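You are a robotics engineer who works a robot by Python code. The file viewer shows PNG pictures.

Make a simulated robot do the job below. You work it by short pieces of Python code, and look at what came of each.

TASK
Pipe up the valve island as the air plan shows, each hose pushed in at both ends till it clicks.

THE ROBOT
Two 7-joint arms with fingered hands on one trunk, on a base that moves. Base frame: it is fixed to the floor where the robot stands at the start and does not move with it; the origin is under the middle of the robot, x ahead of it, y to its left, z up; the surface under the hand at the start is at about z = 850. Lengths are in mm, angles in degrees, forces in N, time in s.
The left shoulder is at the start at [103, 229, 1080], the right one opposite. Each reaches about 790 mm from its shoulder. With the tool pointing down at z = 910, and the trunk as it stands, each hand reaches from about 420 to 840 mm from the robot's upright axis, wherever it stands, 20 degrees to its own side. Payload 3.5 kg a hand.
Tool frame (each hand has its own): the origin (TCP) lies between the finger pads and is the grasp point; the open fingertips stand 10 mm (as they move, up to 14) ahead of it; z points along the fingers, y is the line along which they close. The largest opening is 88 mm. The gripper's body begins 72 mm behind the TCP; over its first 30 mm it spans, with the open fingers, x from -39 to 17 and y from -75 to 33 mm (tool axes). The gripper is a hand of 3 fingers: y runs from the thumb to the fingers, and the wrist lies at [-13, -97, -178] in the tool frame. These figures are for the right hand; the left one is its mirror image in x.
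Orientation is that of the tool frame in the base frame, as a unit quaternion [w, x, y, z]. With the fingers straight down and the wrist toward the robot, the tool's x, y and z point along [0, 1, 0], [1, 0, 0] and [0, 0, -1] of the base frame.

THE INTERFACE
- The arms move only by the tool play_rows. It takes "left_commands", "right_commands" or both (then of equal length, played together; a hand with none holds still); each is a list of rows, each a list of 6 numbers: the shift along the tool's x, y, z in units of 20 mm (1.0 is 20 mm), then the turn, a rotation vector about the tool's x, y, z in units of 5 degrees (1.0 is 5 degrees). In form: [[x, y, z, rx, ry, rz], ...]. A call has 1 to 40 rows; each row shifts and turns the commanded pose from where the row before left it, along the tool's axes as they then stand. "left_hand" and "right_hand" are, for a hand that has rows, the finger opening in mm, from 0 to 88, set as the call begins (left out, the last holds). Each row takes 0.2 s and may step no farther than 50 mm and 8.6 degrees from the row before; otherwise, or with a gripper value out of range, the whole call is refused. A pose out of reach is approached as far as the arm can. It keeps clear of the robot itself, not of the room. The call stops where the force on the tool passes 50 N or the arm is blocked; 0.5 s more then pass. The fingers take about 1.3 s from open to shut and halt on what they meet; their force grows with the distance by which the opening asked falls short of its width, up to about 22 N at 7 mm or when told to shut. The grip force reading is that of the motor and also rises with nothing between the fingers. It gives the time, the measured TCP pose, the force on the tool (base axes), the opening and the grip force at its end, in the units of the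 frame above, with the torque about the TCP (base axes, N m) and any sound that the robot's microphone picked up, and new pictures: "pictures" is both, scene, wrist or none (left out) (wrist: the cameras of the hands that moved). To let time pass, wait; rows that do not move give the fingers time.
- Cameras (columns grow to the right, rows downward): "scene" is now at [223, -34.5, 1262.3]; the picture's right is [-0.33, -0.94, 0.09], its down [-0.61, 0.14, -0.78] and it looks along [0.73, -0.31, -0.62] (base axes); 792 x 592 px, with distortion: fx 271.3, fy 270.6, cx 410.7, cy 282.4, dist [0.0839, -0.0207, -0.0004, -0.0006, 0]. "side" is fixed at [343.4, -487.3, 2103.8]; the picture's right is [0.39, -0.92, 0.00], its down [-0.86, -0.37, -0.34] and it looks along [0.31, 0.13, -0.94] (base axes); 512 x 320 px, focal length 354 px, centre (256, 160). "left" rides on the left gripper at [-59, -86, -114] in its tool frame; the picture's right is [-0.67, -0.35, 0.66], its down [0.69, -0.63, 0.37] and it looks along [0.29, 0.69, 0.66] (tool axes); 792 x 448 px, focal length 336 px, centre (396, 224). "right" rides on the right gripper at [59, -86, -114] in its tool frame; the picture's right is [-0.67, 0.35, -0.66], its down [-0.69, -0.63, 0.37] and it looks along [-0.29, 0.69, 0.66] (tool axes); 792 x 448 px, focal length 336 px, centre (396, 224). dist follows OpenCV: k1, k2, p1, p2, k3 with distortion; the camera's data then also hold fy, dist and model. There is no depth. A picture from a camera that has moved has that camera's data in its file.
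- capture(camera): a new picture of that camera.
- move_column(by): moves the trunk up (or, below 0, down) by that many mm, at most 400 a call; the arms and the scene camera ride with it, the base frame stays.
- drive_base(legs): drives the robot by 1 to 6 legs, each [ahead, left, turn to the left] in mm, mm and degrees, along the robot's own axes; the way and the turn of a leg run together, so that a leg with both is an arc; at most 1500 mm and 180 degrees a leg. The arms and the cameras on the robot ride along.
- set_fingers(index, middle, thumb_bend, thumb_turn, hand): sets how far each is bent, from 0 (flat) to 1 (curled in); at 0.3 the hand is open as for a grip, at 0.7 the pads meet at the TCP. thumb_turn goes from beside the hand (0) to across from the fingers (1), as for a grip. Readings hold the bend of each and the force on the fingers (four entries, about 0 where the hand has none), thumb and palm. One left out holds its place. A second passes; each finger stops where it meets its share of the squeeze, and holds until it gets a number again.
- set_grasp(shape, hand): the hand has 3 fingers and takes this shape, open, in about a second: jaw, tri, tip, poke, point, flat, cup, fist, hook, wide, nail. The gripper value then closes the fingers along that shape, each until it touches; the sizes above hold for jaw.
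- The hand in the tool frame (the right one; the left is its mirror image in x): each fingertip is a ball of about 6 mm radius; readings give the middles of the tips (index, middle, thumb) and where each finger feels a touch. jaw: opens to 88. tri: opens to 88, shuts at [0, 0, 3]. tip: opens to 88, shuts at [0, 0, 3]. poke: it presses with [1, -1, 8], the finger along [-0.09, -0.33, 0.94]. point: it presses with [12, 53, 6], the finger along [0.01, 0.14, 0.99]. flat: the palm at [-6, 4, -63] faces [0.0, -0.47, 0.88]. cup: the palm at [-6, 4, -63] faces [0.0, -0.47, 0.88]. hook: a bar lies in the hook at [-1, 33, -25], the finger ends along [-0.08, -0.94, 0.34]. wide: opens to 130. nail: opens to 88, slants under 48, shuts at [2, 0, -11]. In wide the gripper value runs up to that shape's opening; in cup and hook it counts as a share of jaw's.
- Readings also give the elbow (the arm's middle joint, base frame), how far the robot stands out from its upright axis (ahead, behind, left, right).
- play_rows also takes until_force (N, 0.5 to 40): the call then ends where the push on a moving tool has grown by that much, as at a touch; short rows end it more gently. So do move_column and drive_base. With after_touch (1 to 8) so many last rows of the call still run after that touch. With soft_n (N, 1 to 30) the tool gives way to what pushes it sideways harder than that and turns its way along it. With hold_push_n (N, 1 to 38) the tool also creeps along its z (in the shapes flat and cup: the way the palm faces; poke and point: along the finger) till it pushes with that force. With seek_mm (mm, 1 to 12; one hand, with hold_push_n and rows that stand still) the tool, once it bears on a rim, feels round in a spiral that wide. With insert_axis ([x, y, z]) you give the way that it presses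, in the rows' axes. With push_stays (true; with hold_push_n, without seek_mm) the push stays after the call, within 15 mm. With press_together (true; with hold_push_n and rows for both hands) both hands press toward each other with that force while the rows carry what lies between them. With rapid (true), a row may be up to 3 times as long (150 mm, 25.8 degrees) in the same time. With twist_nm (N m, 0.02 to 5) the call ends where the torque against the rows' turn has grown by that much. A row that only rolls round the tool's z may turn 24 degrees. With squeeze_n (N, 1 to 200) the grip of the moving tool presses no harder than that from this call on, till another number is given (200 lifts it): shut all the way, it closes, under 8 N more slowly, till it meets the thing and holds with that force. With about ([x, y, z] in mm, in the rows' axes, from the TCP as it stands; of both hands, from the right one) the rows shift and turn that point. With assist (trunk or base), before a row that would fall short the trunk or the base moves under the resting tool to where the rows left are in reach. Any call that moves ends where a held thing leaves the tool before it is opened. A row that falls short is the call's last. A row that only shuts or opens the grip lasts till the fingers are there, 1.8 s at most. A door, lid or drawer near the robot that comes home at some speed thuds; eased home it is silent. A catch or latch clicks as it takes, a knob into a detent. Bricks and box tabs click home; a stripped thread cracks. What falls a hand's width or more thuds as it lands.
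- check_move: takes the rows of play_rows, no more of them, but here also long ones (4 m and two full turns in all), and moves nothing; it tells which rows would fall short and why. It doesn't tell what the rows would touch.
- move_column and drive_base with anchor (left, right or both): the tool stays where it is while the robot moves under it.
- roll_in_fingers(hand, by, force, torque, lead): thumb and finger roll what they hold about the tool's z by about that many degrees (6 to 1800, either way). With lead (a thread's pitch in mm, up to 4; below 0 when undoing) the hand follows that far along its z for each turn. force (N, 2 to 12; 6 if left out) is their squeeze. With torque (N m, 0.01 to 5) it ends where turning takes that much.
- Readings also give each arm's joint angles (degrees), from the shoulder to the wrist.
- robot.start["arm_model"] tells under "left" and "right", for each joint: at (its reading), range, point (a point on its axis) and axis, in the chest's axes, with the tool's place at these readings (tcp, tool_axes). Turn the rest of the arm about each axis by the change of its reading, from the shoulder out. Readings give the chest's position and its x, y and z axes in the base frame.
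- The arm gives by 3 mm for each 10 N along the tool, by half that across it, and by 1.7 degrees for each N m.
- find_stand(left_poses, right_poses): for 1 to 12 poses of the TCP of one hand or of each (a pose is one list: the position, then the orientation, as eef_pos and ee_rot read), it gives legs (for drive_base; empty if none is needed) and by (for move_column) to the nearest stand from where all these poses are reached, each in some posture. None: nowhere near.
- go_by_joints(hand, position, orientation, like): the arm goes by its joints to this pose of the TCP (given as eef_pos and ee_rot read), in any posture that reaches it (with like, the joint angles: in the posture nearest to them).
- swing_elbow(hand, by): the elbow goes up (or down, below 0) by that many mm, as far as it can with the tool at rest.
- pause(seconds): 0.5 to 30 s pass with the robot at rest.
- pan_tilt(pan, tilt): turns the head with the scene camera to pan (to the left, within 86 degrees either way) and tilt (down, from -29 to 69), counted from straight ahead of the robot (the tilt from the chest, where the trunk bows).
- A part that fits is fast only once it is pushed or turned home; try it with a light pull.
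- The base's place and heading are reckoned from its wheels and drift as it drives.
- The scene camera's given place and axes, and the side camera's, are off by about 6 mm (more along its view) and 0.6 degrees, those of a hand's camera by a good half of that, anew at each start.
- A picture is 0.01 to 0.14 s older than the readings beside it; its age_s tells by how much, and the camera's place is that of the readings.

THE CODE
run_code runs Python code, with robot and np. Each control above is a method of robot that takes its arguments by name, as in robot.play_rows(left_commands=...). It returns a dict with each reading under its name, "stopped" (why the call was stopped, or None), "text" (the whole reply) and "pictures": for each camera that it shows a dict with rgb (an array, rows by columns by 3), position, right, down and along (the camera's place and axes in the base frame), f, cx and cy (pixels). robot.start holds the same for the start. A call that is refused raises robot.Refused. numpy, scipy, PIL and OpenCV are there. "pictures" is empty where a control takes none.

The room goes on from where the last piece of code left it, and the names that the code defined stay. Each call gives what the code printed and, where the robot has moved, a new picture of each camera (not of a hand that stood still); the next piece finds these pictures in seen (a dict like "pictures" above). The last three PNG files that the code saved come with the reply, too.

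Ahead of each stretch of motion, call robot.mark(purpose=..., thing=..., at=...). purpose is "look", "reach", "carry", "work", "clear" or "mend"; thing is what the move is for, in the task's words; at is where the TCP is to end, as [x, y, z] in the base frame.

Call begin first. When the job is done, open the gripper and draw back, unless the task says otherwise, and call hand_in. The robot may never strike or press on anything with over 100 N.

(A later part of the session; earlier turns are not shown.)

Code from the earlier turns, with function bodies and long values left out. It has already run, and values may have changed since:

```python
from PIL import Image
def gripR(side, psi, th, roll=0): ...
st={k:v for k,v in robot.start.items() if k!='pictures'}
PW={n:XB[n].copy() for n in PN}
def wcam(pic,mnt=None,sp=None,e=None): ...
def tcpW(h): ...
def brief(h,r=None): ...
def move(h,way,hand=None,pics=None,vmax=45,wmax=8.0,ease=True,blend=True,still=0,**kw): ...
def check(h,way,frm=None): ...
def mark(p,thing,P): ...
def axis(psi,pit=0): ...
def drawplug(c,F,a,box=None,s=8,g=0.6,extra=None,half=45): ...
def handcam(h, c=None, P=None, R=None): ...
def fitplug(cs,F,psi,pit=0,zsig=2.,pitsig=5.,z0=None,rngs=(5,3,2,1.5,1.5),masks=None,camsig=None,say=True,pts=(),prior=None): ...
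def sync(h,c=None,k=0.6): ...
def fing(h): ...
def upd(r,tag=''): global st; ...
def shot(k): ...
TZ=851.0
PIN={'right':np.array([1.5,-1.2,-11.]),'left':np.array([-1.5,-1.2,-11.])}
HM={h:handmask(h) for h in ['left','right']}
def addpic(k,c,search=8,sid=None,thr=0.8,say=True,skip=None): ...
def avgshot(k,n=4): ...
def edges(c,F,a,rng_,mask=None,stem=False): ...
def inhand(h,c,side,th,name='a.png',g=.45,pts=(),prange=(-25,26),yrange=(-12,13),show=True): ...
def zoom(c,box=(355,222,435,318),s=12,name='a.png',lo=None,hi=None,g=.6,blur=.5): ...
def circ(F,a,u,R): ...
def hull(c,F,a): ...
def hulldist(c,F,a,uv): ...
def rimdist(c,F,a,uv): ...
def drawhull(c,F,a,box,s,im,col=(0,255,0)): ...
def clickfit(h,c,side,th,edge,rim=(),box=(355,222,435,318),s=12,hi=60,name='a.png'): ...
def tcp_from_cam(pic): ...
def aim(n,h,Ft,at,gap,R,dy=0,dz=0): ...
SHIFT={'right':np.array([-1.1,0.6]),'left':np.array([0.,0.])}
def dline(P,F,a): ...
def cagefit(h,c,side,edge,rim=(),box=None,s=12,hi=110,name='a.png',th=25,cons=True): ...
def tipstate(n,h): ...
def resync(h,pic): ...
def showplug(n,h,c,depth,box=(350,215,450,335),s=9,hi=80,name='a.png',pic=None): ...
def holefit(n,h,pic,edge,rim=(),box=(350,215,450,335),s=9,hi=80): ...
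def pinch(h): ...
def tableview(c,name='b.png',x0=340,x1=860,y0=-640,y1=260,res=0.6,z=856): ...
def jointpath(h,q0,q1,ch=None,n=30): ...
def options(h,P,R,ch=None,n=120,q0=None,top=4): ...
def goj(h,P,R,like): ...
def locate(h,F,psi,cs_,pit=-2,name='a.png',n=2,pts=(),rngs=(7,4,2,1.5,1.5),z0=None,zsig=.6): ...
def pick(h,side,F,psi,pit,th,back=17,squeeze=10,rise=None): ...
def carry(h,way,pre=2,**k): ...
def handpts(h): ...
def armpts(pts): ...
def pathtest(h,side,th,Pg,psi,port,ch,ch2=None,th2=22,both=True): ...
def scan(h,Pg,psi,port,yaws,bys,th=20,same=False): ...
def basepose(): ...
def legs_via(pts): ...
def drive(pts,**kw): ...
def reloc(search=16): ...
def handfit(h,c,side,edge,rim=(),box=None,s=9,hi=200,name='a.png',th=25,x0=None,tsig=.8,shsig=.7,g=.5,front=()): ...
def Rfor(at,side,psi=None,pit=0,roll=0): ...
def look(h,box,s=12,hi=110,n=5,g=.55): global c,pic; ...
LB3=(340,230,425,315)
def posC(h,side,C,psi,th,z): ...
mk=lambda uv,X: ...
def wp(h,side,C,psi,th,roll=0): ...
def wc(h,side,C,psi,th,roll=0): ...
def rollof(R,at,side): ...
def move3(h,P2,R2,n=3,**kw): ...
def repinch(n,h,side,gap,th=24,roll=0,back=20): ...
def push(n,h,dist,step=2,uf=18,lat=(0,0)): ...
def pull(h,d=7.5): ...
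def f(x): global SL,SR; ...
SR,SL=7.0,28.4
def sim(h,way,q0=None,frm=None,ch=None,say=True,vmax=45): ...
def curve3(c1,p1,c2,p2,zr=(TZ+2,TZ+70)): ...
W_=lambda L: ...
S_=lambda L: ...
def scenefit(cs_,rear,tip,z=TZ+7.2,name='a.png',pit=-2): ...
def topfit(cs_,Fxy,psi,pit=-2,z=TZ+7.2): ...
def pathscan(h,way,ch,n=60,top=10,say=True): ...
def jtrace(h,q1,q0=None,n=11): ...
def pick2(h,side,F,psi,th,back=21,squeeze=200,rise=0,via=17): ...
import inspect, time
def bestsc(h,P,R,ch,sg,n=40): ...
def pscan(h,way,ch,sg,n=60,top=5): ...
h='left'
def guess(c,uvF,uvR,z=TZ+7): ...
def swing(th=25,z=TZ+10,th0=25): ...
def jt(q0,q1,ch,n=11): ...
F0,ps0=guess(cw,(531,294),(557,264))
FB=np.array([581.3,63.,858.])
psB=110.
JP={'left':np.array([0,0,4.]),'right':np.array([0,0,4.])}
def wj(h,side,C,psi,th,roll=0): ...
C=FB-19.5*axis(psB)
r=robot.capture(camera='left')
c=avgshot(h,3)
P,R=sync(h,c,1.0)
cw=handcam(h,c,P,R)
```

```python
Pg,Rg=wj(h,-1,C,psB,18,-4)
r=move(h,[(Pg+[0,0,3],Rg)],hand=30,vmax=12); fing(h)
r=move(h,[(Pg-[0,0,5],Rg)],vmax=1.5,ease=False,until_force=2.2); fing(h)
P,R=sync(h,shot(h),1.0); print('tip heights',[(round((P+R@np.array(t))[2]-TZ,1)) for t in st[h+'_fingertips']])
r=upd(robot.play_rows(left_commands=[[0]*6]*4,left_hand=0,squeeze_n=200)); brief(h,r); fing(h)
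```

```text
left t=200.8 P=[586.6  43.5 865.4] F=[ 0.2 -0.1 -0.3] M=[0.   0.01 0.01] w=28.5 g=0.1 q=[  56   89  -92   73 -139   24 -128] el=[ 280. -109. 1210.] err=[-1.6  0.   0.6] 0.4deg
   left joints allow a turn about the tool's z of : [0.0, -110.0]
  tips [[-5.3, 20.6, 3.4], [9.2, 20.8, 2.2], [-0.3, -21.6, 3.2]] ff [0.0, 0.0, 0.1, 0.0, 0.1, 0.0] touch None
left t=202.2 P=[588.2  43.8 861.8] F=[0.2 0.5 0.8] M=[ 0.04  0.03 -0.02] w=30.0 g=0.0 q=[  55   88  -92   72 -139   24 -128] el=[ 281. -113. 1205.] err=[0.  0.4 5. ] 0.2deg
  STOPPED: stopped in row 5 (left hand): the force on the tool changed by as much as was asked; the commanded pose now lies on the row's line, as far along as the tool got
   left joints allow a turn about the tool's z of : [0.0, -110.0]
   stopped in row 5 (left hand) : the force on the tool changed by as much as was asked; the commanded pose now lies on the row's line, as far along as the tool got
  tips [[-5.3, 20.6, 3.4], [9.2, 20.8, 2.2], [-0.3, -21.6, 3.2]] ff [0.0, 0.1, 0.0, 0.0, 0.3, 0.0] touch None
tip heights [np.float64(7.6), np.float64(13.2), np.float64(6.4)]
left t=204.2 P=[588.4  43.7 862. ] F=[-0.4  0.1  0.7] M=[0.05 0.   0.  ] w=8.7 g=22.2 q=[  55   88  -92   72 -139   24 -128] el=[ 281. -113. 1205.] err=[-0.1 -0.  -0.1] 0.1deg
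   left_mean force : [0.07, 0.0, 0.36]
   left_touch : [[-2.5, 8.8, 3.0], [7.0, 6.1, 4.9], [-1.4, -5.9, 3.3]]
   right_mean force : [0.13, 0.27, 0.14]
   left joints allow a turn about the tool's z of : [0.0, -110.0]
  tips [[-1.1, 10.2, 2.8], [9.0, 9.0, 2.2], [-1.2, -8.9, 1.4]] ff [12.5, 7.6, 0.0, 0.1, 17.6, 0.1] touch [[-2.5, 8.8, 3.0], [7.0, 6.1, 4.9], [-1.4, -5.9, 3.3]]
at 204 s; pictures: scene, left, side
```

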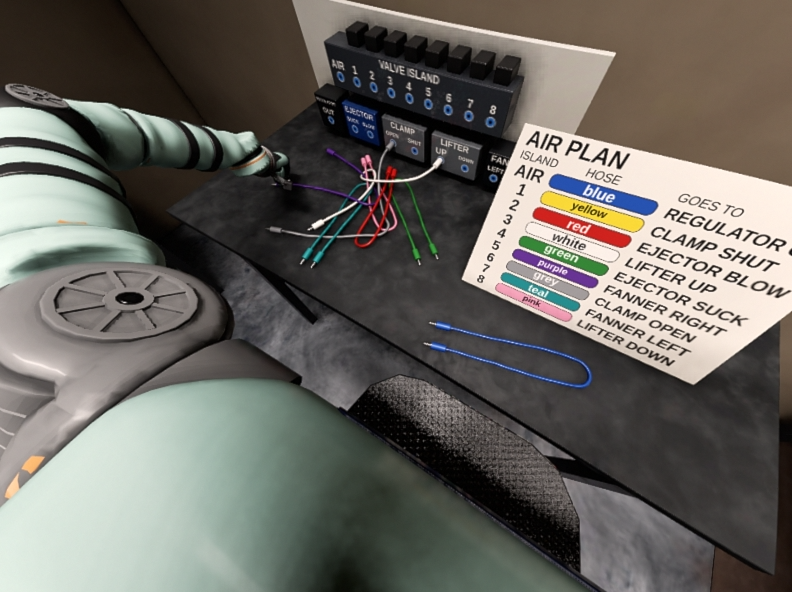

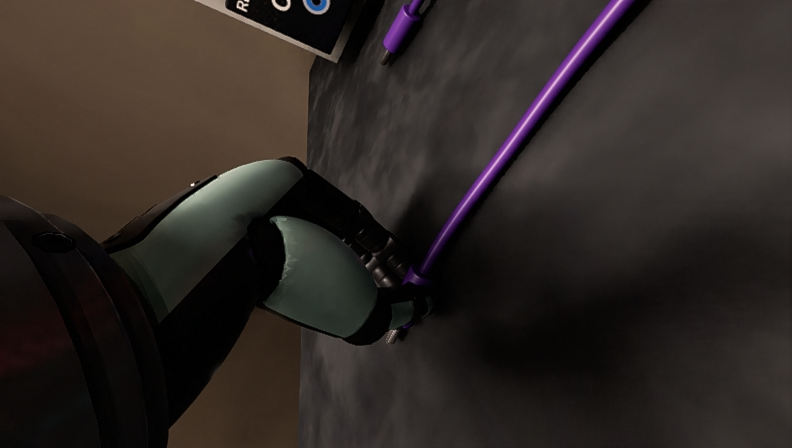

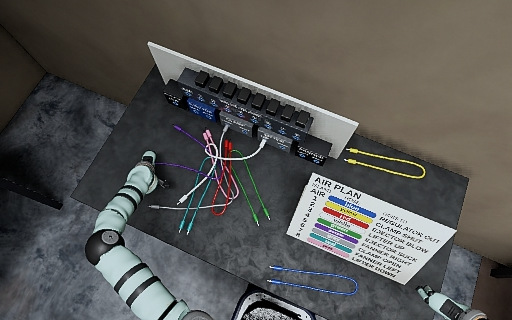

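```python
c=avgshot(h,5); P,R=tcpW(h); cw=handcam(h,c,P,R)
print(R.T@(FB-P),R.T@axis(psB))
JB=(360,235,460,355)
Image.fromarray(drawhull(cw,FB,axis(psB),JB,9,zoom(c,JB,9,None,hi=150,g=.55))).save('a.png')
```

```text
[18.28 -0.4  10.11] [ 0.95 -0.    0.31]
at 204 s; pictures: a.png
```

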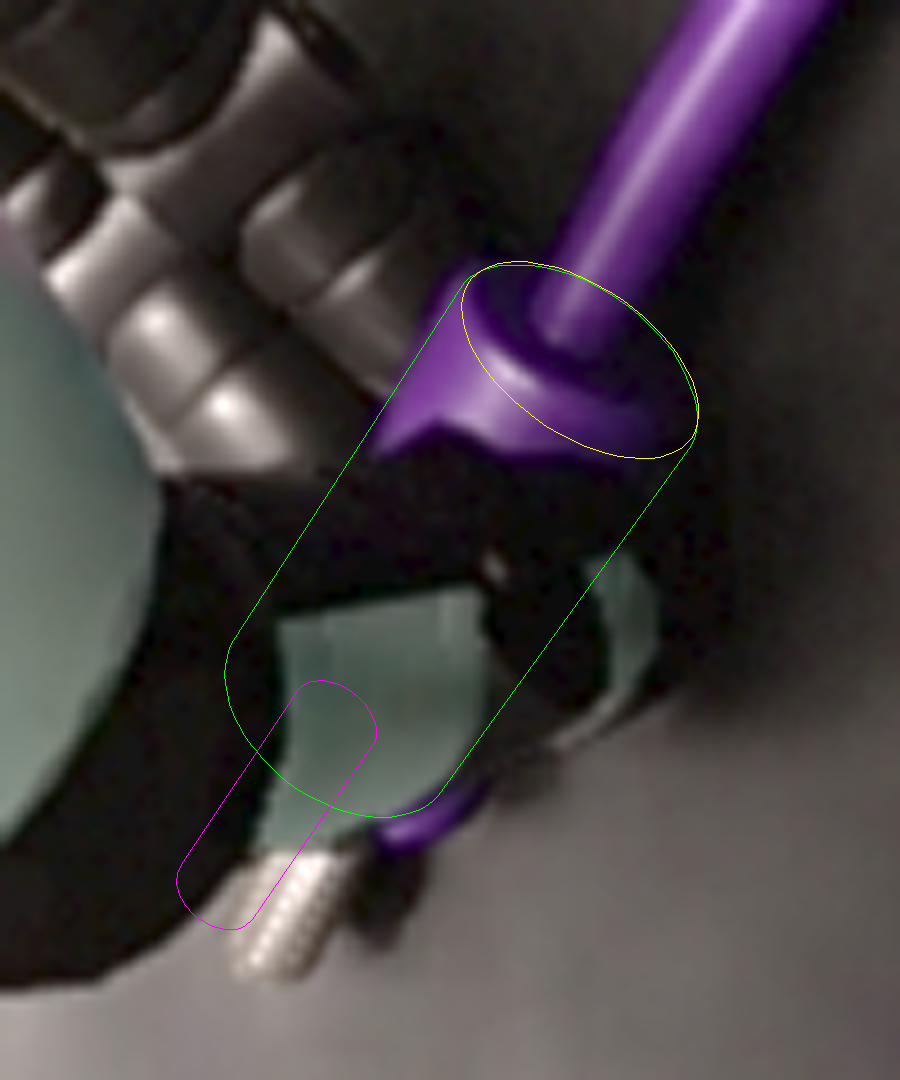

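```python
way=[wj(h,-1,(575,50,890),114,22,-3),wj(h,-1,(510,15,950),132,30),wj(h,-1,(432,-85,990),160,35),wj(h,-1,(415,-220,1000),190,35),wj(h,-1,(470,-355,995),225,33)]
rest=[wj(h,-1,(570,-435,965),262,28),wj(h,-1,(660,-472,935),305,22,10),wj(h,-1,(735,-505,912),345,20,5),wj(h,-1,(780,-516,903),360,20,0)]
sim(h,way+rest); print(check(h,way+rest))
```

```text
0 q [  67   91 -104   77 -142   33 -126] minscore 22 lim 22 arm 207 hand 64 body 329
1 q [  98   98 -129   97 -149   69 -127] minscore 15 lim 15 arm 228 hand 84 body 324
2 q [ 110   98 -132  115 -154  116 -123] minscore 10 lim 10 arm 272 hand 136 body 321
3 q [ 106   84 -120  117 -132  135  -98] minscore 15 lim 15 arm 288 hand 164 body 304
4 q [ 100   67 -110  101  -95  126  -60] minscore 28 lim 28 arm 198 hand 135 body 288
5 q [ 89  55 -96  77 -78 115 -25] minscore 39 lim 39 arm 144 hand 78 body 282
6 q [ 86  52 -92  75 -68  77  28] minscore 53 lim 53 arm 130 hand 19 body 280
7 q [ 83  43 -90  62 -64  56  69] minscore 42 lim 42 arm 92 hand 11 body 267
8 q [ 81  35 -87  49 -61  50  78] minscore 29 lim 29 arm 77 hand 19 body 254
('every row is in reach', 33)
at 204 s; pictures: scene, side
```

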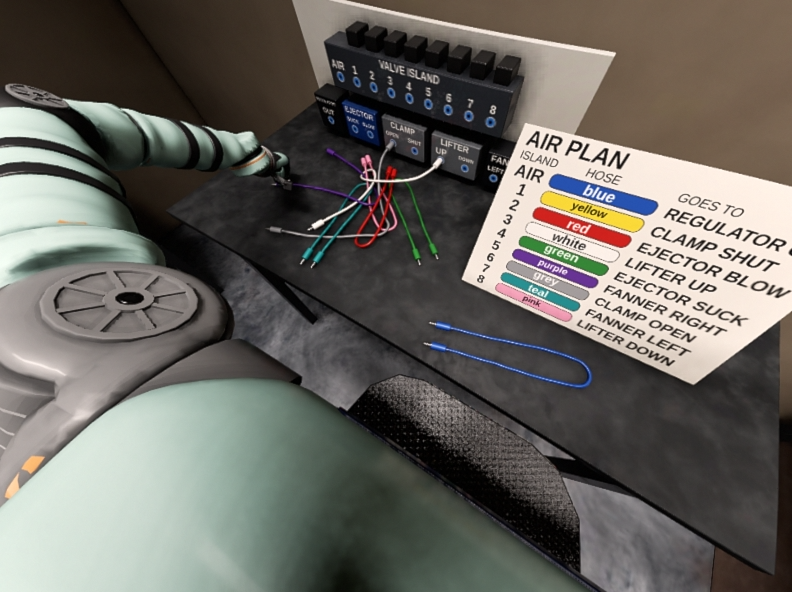

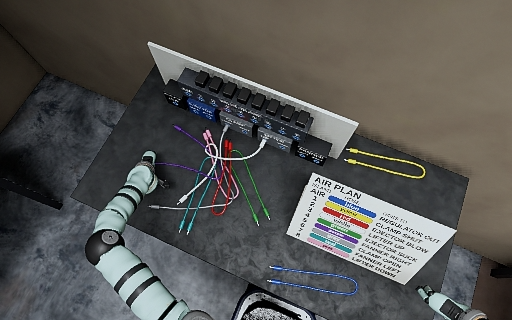

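```python
mark('carry','purple hose',PW['RIGHT'])
r=carry(h,way,pre=2,vmax=40)
cs_=wcam(addpic('scene',avgshot('scene',3)))
Image.fromarray(zoom(cs_,(270,110,510,290),6,None,hi=255,g=.7)).save('a.png')
```

```text
rows 18
left t=206.0 P=[522.   20.3 945.1] F=[ 0.   0.1 -0.6] M=[ 0.01 -0.03  0.  ] w=0.1 g=0.1 q=[  66  100  -92   97 -152   68 -132] el=[ 242. -106. 1264.] err=[ 50.4 373.7 -53.3] 96.2deg
  STOPPED: stopped in row 7 (left hand): the held thing left the tool; the commanded pose is now the measured one
   left joints allow a turn about the tool's z of : [30.0, -130.0]
   stopped in row 7 (left hand) : the held thing left the tool; the commanded pose is now the measured one
  tips [[-4.6, 6.8, 3.2], [9.5, 3.1, 3.1], [0.4, -3.5, 2.2]] ff [0.0, 0.1, 0.1, 0.1, 0.0, 0.0] touch None
scene 15 ports; offset [0.  0.2 0.3] spread [0.  0.2 0.2] ncc 0.81
at 206 s; pictures: scene, left, side, a.png
```

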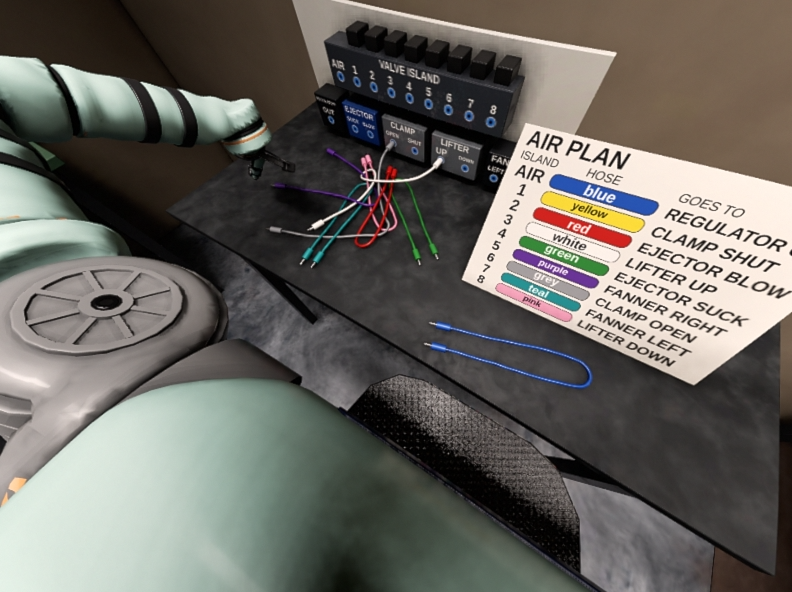

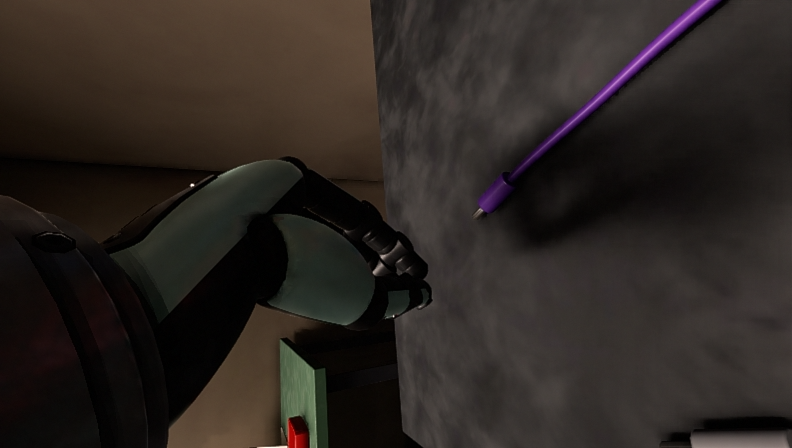

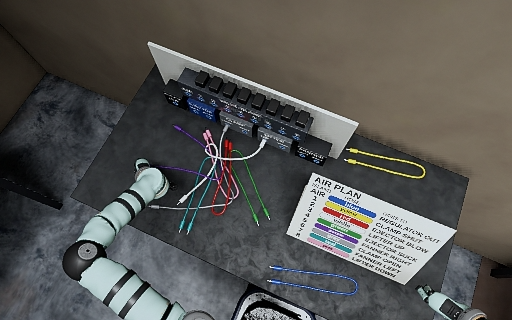

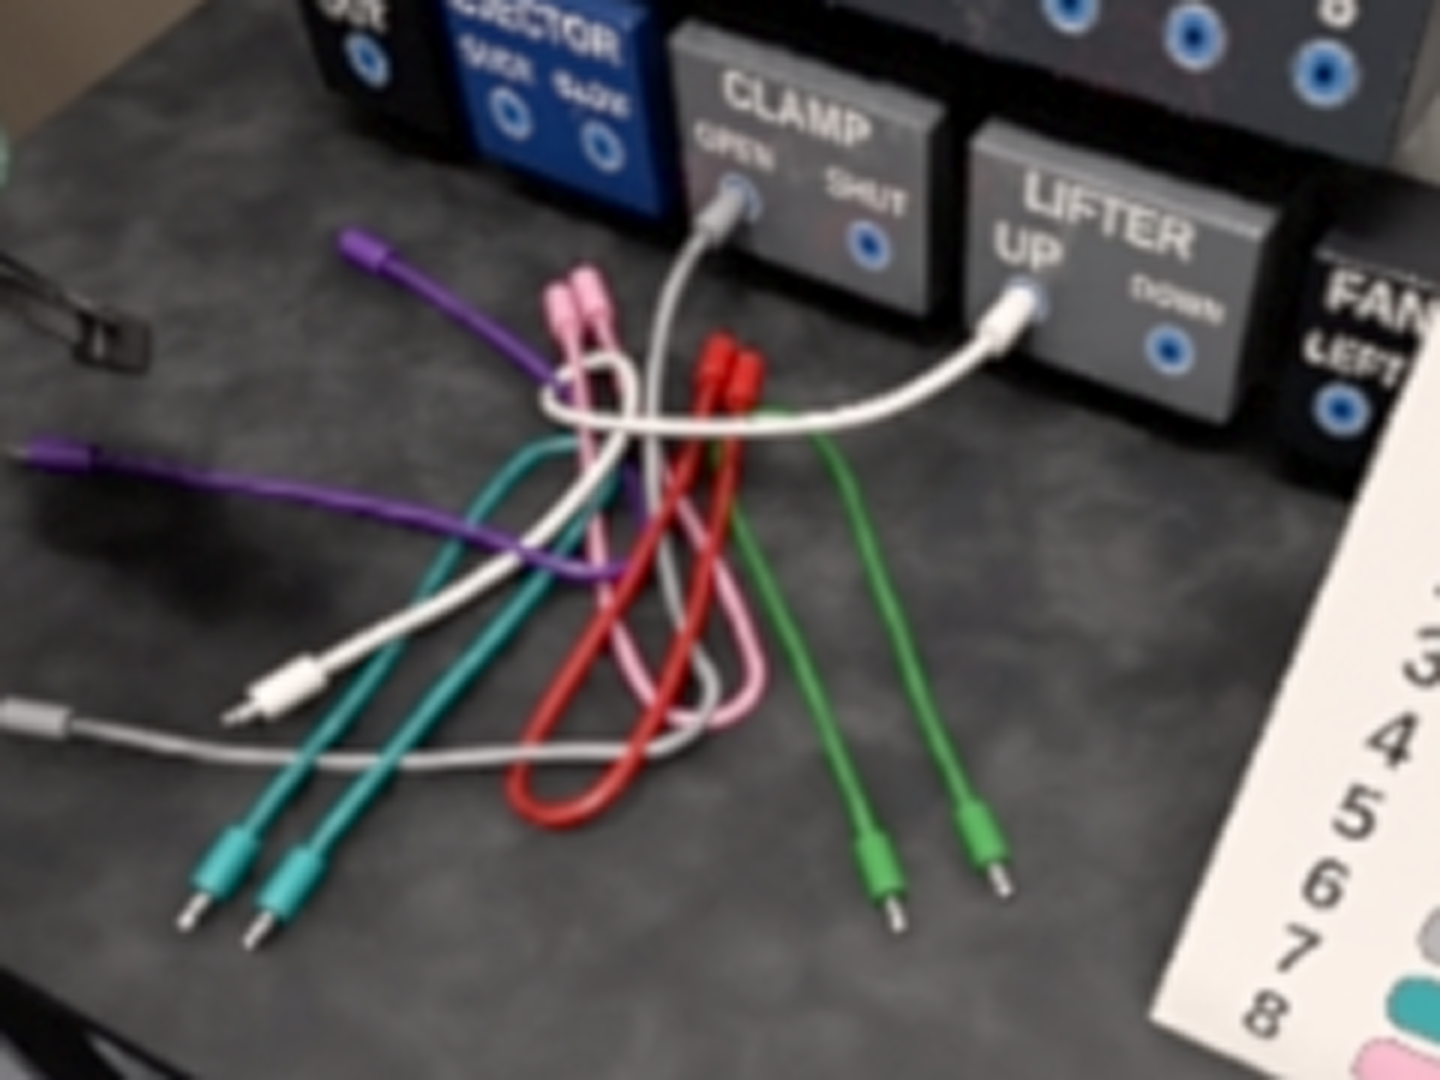

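```python
def loc2(h,F,psi,cs_=None,pit=-1.5,pitsig=1.5,z0=None,zsig=.5,n=3,rngs=(5,3,2,1.5,1.5),name='a.png',half=32):
    c=avgshot(h,n); cw=handcam(h,c,*sync(h,c)); hm=HM[h]
    mk=lambda uv,X: hm[np.clip(uv[:,1].astype(int),0,447),np.clip(uv[:,0].astype(int),0,791)]==0
    cs=[cw]+([cs_] if cs_ is not None else [])
    F,psi,pit=fitplug(cs,np.array(F,float),psi,pit,zsig=zsig,pitsig=pitsig,z0=z0 or TZ+7,masks=[mk,None],camsig=[.3,.8][:len(cs)],rngs=rngs)
    Image.fromarray(np.hstack([drawplug(c_,F,axis(psi,pit),half=half) for c_ in cs])).save(name); loc2.cw=cw
    return F,psi,pit
c=avgshot(h,2); cw=handcam(h,c,*sync(h,c))
F0,ps0=guess(cw,(486,206),(506,181))
FB,psB,pitB=loc2(h,F0,ps0)
```

```text
guess [572.4  61.3 858. ] len 24.6 psi 116.5
plug [573.3  61.3 857.7] psi 109.4 pit -1.9 cam shifts [ 0.1 -0. ]
at 206 s; pictures: a.png
```

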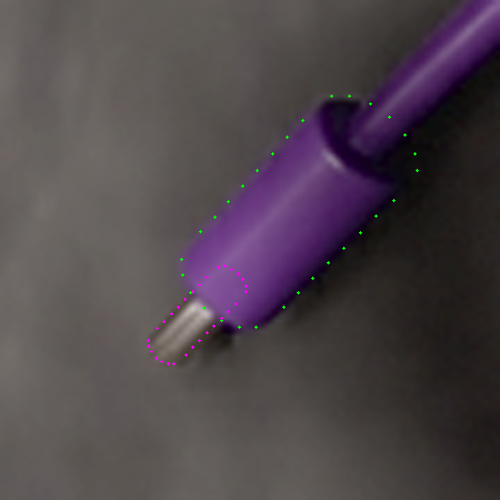

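```python
def pickn(h,side,F,psi,th=25,back=21,squeeze=200,via=17,hand=26,pre=(),roll=None,vmax=24,dz=0,touch=True):
    roll=3*side if roll is None else roll
    C=np.array(F,float)-back*axis(psi); C[2]=TZ+9.5+dz; Pg,Rg=wp(h,side,C,psi,th,roll)
    move(h,list(pre)+([(Pg+[0,0,via],Rg)] if via else [])+[(Pg,Rg)],vmax=vmax,hand=hand)
    if touch: r=move(h,[(Pg-[0,0,7],Rg)],vmax=1.5,ease=False,until_force=2.2)
    P,R=sync(h,shot(h),1.0); print('  pinch height %.1f'%((P+R@PIN[h])[2]-TZ),'tips',[float(round((P+R@np.array(t))[2]-TZ,1)) for t in st[h+'_fingertips']])
    r=upd(robot.play_rows(**{h+'_commands':[[0]*6]*5,h+'_hand':0},squeeze_n=squeeze)); brief(h,r); fing(h)
    return r
psB=112.; FB=np.array([572.8,61.3,858])
mark('mend','purple hose',FB-21*axis(psB))
r=upd(robot.set_grasp(shape='nail',hand=h)); fing(h)
r=pickn(h,-1,FB,psB,25,via=25,vmax=20)
```

```text
tips [[-1.7, 48.6, 2.4], [6.9, -4.3, -37.2], [-1.3, -47.9, 1.4]] ff [0.0, 0.0, 0.0, 0.0, 0.0, 0.0] touch None
left t=209.5 P=[580.5  47.4 851.3] F=[-0.1  0.3  0. ] M=[ 0.   -0.01  0.03] w=26.3 g=0.1 q=[  53   86  -90   73 -151   35 -125] el=[ 288. -115. 1195.] err=[ 0.5 -0.6  0.1] 0.1deg
   left joints allow a turn about the tool's z of : [10.0, -100.0]
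left t=211.0 P=[580.2  48.4 846.8] F=[ 0.6 -0.7  1. ] M=[-0.04  0.   -0.01] w=26.3 g=0.1 q=[  53   86  -90   73 -151   35 -125] el=[ 290. -113. 1193.] err=[0.2 0.4 2.6] 0.1deg
  STOPPED: stopped in row 5 (left hand): the force on the tool changed by as much as was asked; the commanded pose now lies on the row's line, as far along as the tool got
   left_touch : [None, None, [-6.6, -16.1, -4.9]]
   left joints allow a turn about the tool's z of : [10.0, -100.0]
   stopped in row 5 (left hand) : the force on the tool changed by as much as was asked; the commanded pose now lies on the row's line, as far along as the tool got
  pinch height 5.8 tips [6.9, 34.5, 6.7]
left t=212.7 P=[580.1  48.6 846.3] F=[-0.2  0.1 -0.2] M=[-0.02 -0.03 -0.03] w=10.3 g=9.6 q=[  53   86  -90   73 -152   35 -125] el=[ 290. -113. 1193.] err=[-1.  -0.  -1.2] 0.1deg
   left_mean force : [0.0, 0.03, 0.77]
   left_touch : [[-2.8, 5.1, -10.9], None, [-1.9, -7.4, -13.4]]
   right_mean force : [0.01, -0.11, 0.01]
   left joints allow a turn about the tool's z of : [10.0, -100.0]
  tips [[-2.8, 8.1, -10.9], [6.8, -4.2, -46.0], [-1.5, -12.5, -13.4]] ff [7.3, 0.0, 0.1, 0.0, 7.0, 0.1] touch [[-2.8, 5.1, -10.9], None, [-1.9, -7.4, -13.4]]
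at 213 s; pictures: scene, left, side
```

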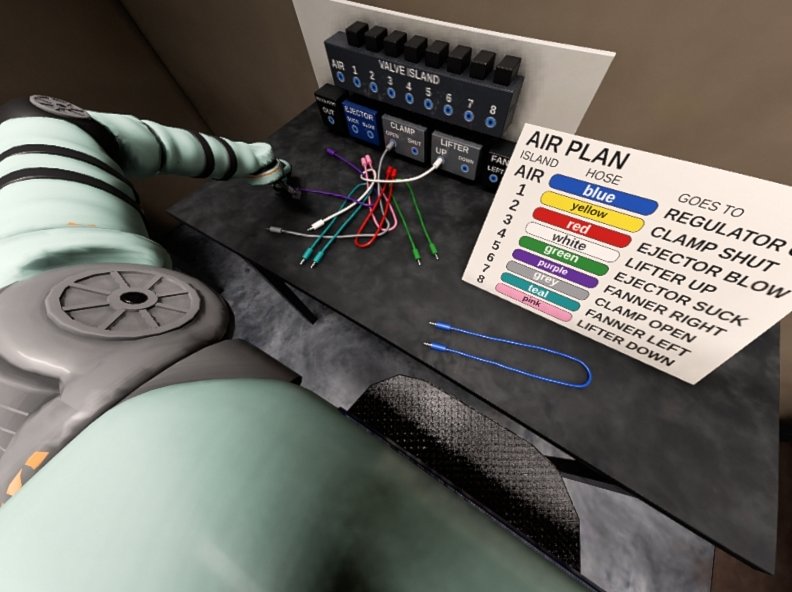

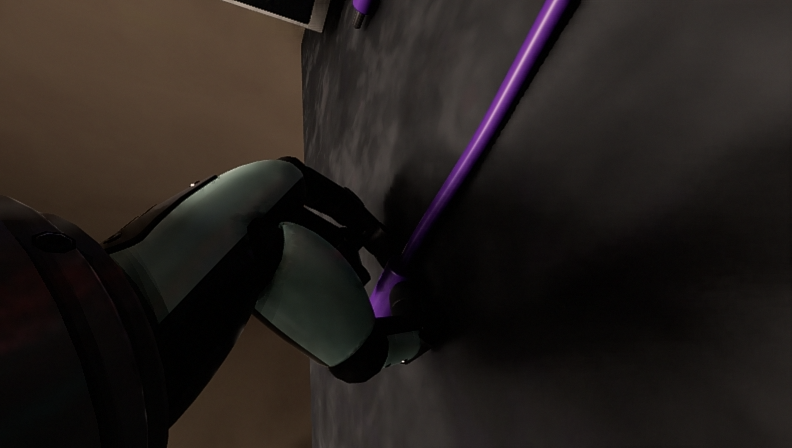

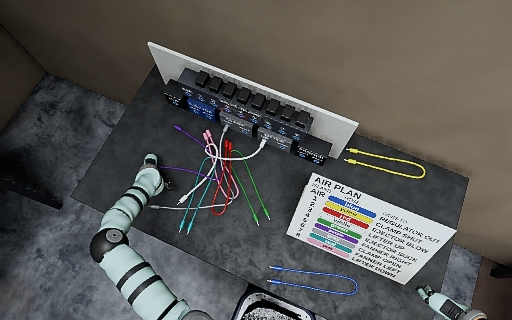

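```python
way=[wp(h,-1,(562,42,890),116,27,-2),wp(h,-1,(500,5,945),134,33),wp(h,-1,(428,-90,985),162,38),wp(h,-1,(412,-225,995),192,38),wp(h,-1,(468,-358,990),226,36)]
print(check(h,way))
mark('carry','purple hose',PW['RIGHT'])
r=carry(h,way,pre=2,vmax=38)
cs_=wcam(addpic('scene',avgshot('scene',3)))
Image.fromarray(zoom(cs_,(270,110,510,290),6,None,hi=255,g=.7)).save('a.png')
```

```text
('every row is in reach', 15)
rows 19
left t=217.8 P=[ 460.8 -364.6  982.5] F=[-0.3  0.8 -0.3] M=[-0.01  0.02  0.04] w=7.2 g=10.2 q=[  77   69  -81  103 -114  144  -62] el=[ 391. -176. 1213.] err=[-1.  -2.   0.5] 0.4deg
   left_touch : [[-2.5, 4.4, -10.1], None, [-2.6, -8.0, -10.5]]
   left joints allow a turn about the tool's z of : [150.0, -200.0]
  tips [[-3.1, 8.6, -9.6], [6.1, -2.2, -50.3], [-2.8, -12.7, -12.3]] ff [9.4, 0.0, 0.0, 0.0, 9.2, 0.1] touch [[-2.5, 4.4, -10.1], None, [-2.6, -8.0, -10.5]]
scene 6 ports; offset [0.  0.1 0.2] spread [0.  0.2 0.6] ncc 0.81
at 218 s; pictures: scene, left, side, a.png
```

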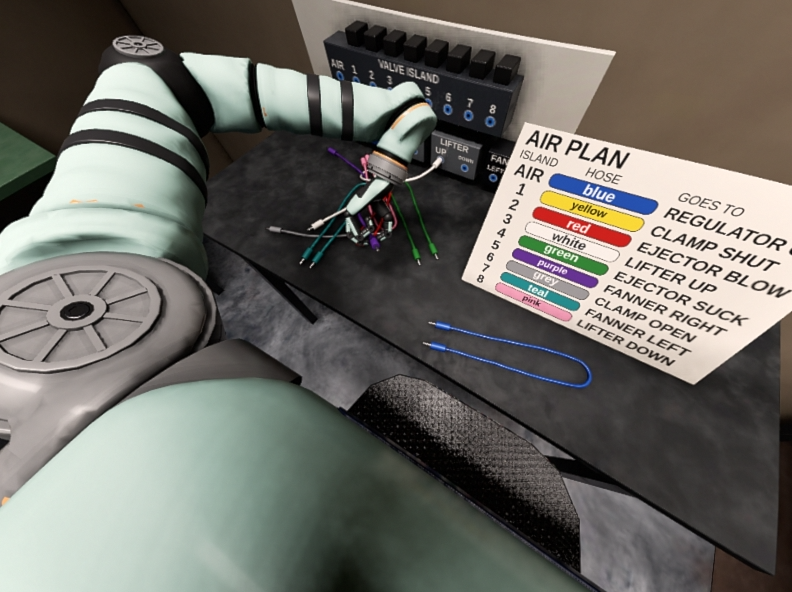

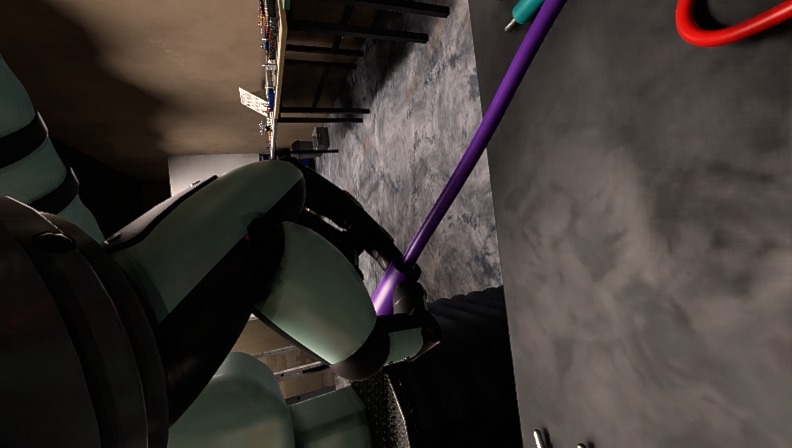

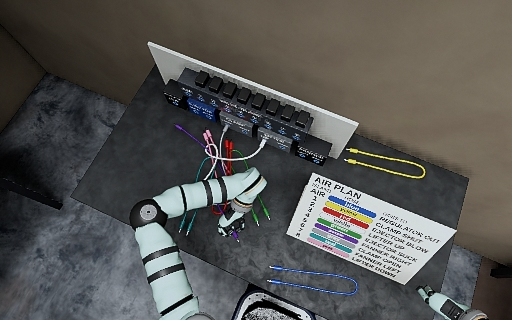

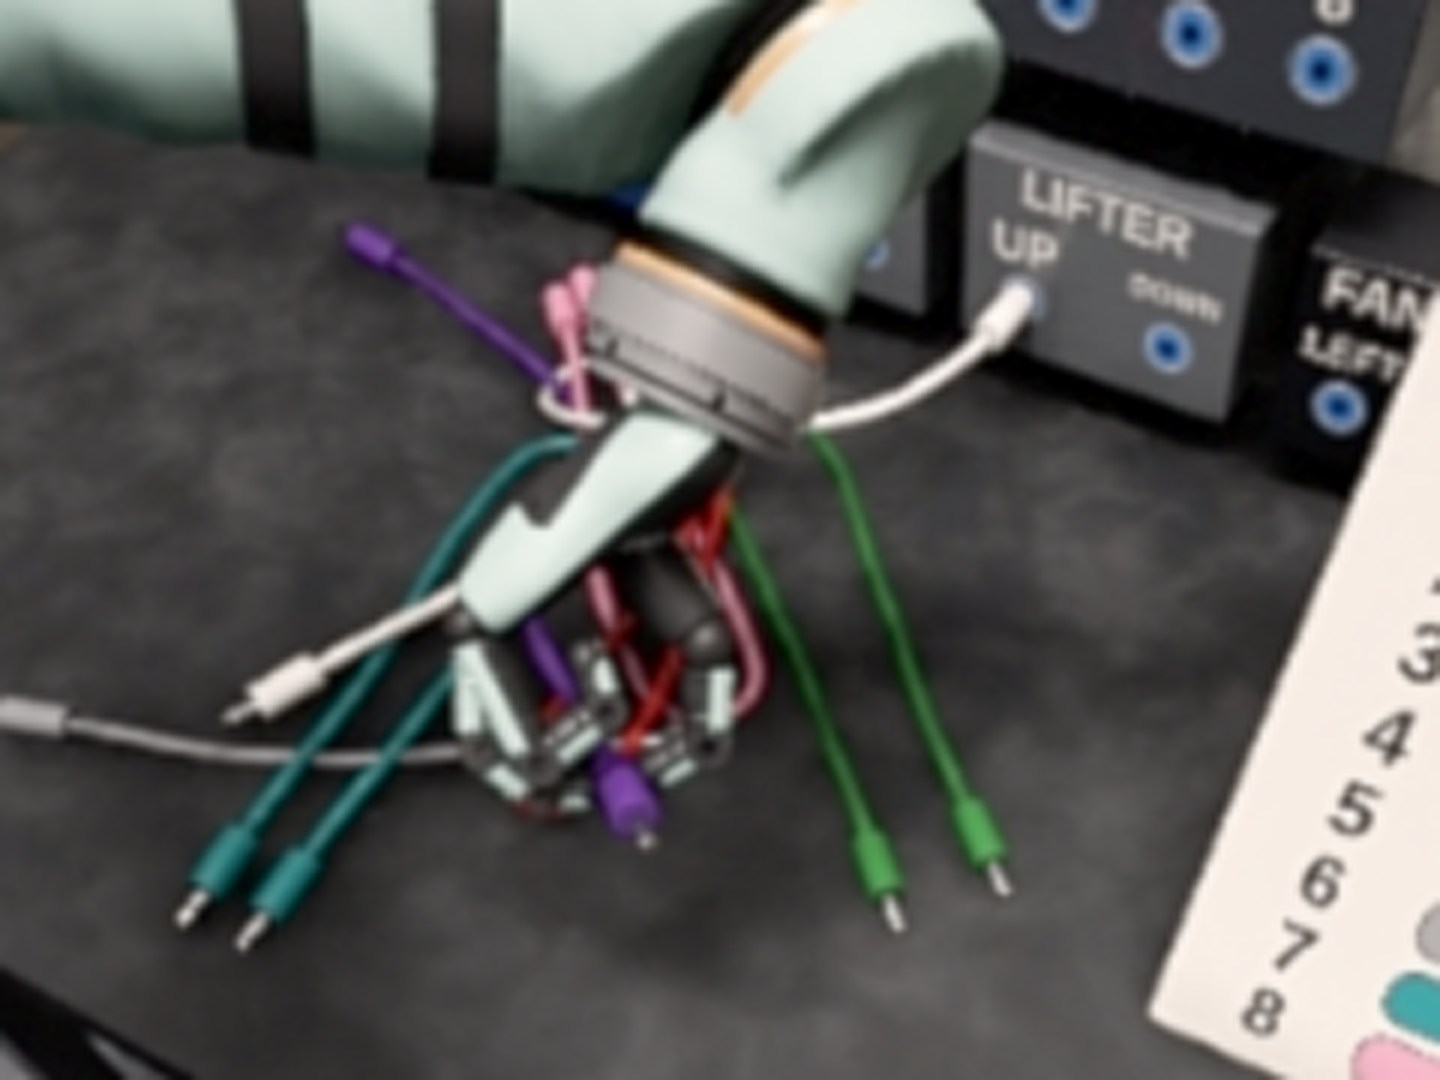

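```python
way=[wp(h,-1,(535,-440,975),256,33),wp(h,-1,(625,-476,945),295,30,10),wp(h,-1,(715,-500,915),335,28,8)]
sim(h,way); print(check(h,way))
r=move(h,way,vmax=34); fing(h)
cs_=wcam(addpic('scene',avgshot('scene',3)))
Image.fromarray(zoom(cs_,(270,110,510,290),6,None,hi=255,g=.7)).save('a.png')
```

```text
0 q [ 86  58 -92  87 -79 113 -26] minscore 29 lim 29 arm 147 hand 76 body 260
1 q [  61   50  -53   83 -100   98   20] minscore 57 lim 57 arm 141 hand 24 body 270
2 q [ 81  47 -89  70 -64  51  58] minscore 50 lim 50 arm 105 hand 7 body 275
('every row is in reach', 14)
left t=224.3 P=[ 720.3 -505.1  907.3] F=[ 0.1  0.7 -0.5] M=[-0.02 -0.01 -0.04] w=7.8 g=9.3 q=[  54   32  -32   71 -127   89   55] el=[ 422. -286. 1051.] err=[-0.6 -2.4  1.4] 0.5deg
   left_touch : [[-1.7, 4.2, -11.2], None, [-0.7, -9.1, -11.8]]
   left joints allow a turn about the tool's z of : [210.0, -70.0]
  tips [[-3.2, 7.7, -10.6], [6.1, -2.2, -50.3], [-1.0, -13.2, -12.0]] ff [13.5, 0.0, 0.0, 0.0, 13.7, 0.1] touch [[-1.7, 4.2, -11.2], None, [-0.7, -9.1, -11.8]]
scene 10 ports; offset [0.  0.1 0.4] spread [0.  0.4 0.2] ncc 0.82
at 225 s; pictures: scene, left, side, a.png
```

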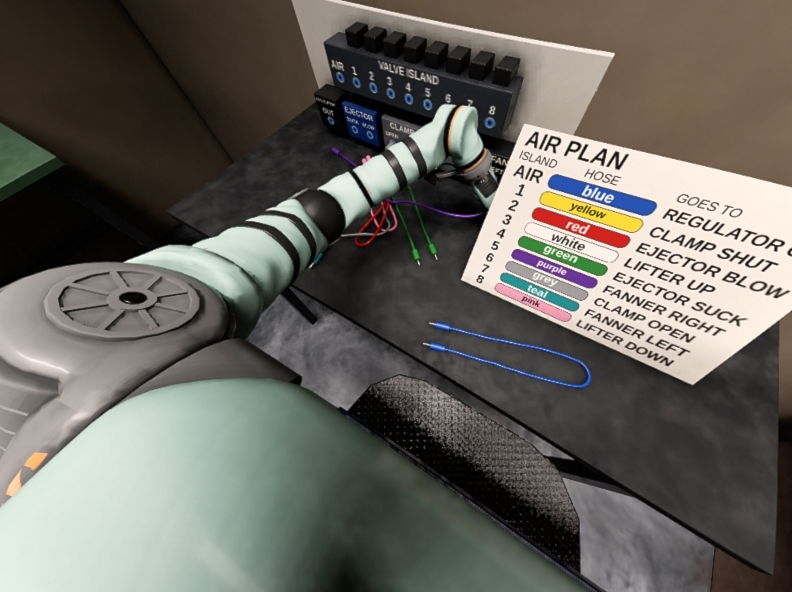

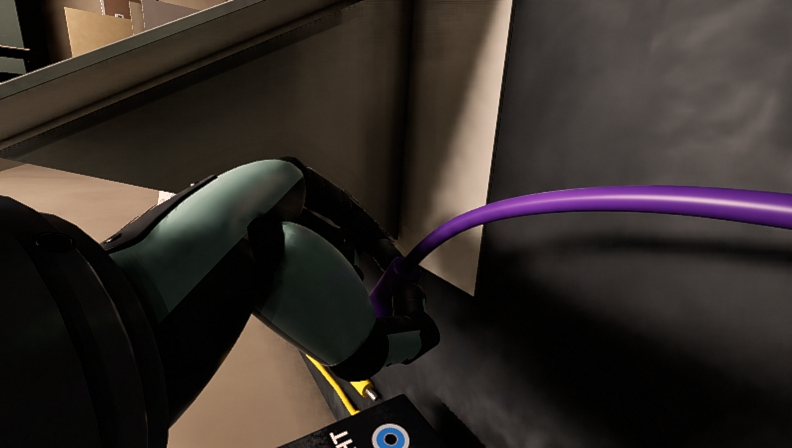

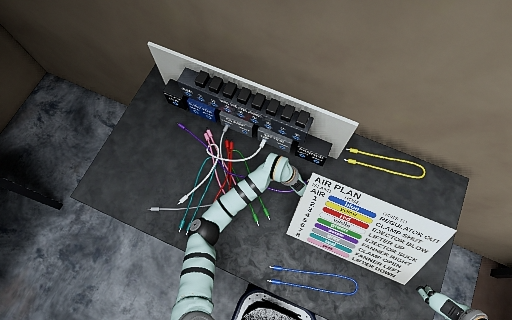

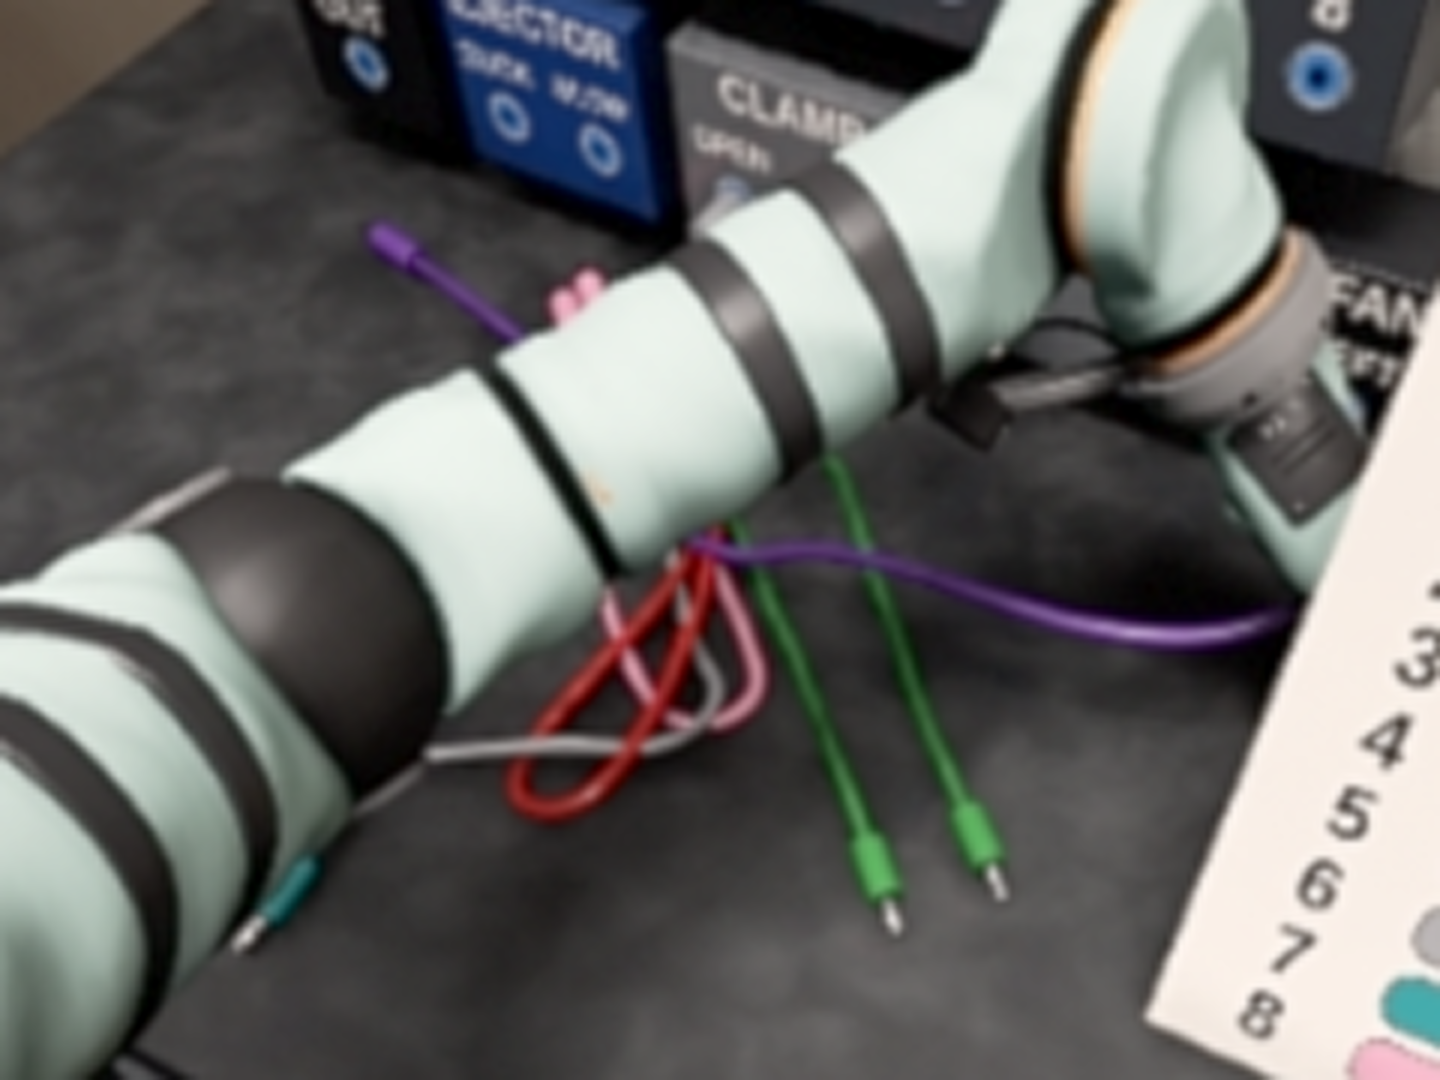

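```python
c=avgshot(h,8); pic=addpic(h,c,search=14)
zoom(c,LB3,12,'a.png',hi=70,g=.55)
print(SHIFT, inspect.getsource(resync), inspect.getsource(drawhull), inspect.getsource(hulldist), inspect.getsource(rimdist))
```

```text
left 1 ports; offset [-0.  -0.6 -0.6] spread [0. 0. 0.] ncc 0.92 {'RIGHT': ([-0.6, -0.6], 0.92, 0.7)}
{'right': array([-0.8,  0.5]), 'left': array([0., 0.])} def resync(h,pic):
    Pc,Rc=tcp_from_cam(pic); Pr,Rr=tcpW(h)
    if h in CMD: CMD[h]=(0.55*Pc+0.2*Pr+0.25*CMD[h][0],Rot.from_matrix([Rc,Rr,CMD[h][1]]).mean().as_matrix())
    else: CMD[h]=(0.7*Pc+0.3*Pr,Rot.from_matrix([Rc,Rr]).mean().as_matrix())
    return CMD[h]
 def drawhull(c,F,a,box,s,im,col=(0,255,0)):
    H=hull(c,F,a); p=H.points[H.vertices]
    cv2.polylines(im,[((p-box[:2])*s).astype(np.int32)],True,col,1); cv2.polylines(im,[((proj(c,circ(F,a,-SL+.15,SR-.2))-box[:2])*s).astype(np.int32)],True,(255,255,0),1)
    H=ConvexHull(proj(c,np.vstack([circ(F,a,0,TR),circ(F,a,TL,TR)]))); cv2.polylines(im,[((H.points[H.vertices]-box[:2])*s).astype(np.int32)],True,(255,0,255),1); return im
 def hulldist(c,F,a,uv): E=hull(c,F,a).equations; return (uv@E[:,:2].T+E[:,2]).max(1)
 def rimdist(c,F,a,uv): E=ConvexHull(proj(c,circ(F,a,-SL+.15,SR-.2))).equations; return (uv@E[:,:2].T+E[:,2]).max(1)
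at 226 s; pictures: a.png
```

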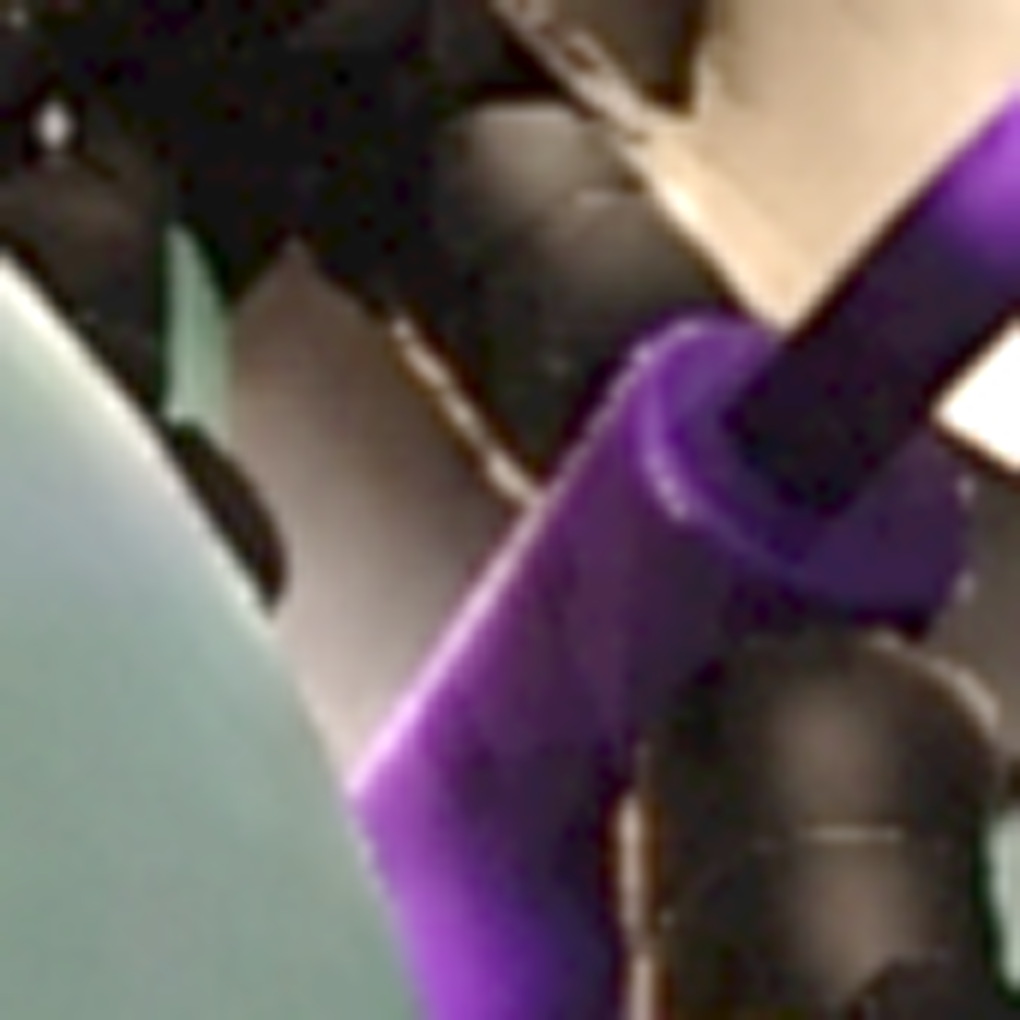

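```python
Ft,at=handfit(h,c,-1,[(352,790),(450,628),(540,495),(600,395),(640,345),(700,314),(760,330),(968,500),(968,560),(950,595),(915,635)],[(642,420),(660,480),(700,525),(780,575),(850,605),(920,605)],box=LB3,s=12,hi=70,g=.55)
P,R=tcpW(h); a=R@at; print('world heading %.1f pitch %.1f'%(np.degrees(np.arctan2(a[1],a[0])),np.degrees(np.arcsin(a[2]))))
```

```text
front [17.3 -1.7 -4.9] +- [0.6 0.7 0.6] yaw -2.3+-0.8 theta 17.9+-0.7 shift [-0.  0.] tip [32.  -1.  -0.2] +- [0.6 0.8 0.8]
  res [-0.6  0.6 -0.1  0.7 -0.3  1.1 -1.4  0.7 -0.2 -0.1 -1.  -1.4  0.4  0.3 -0.5  0.5  0.8 -0.   0.   0.2  0.3] touch along [19.8, 19.5]
world heading -28.6 pitch 9.9
at 226 s; pictures: a.png
```

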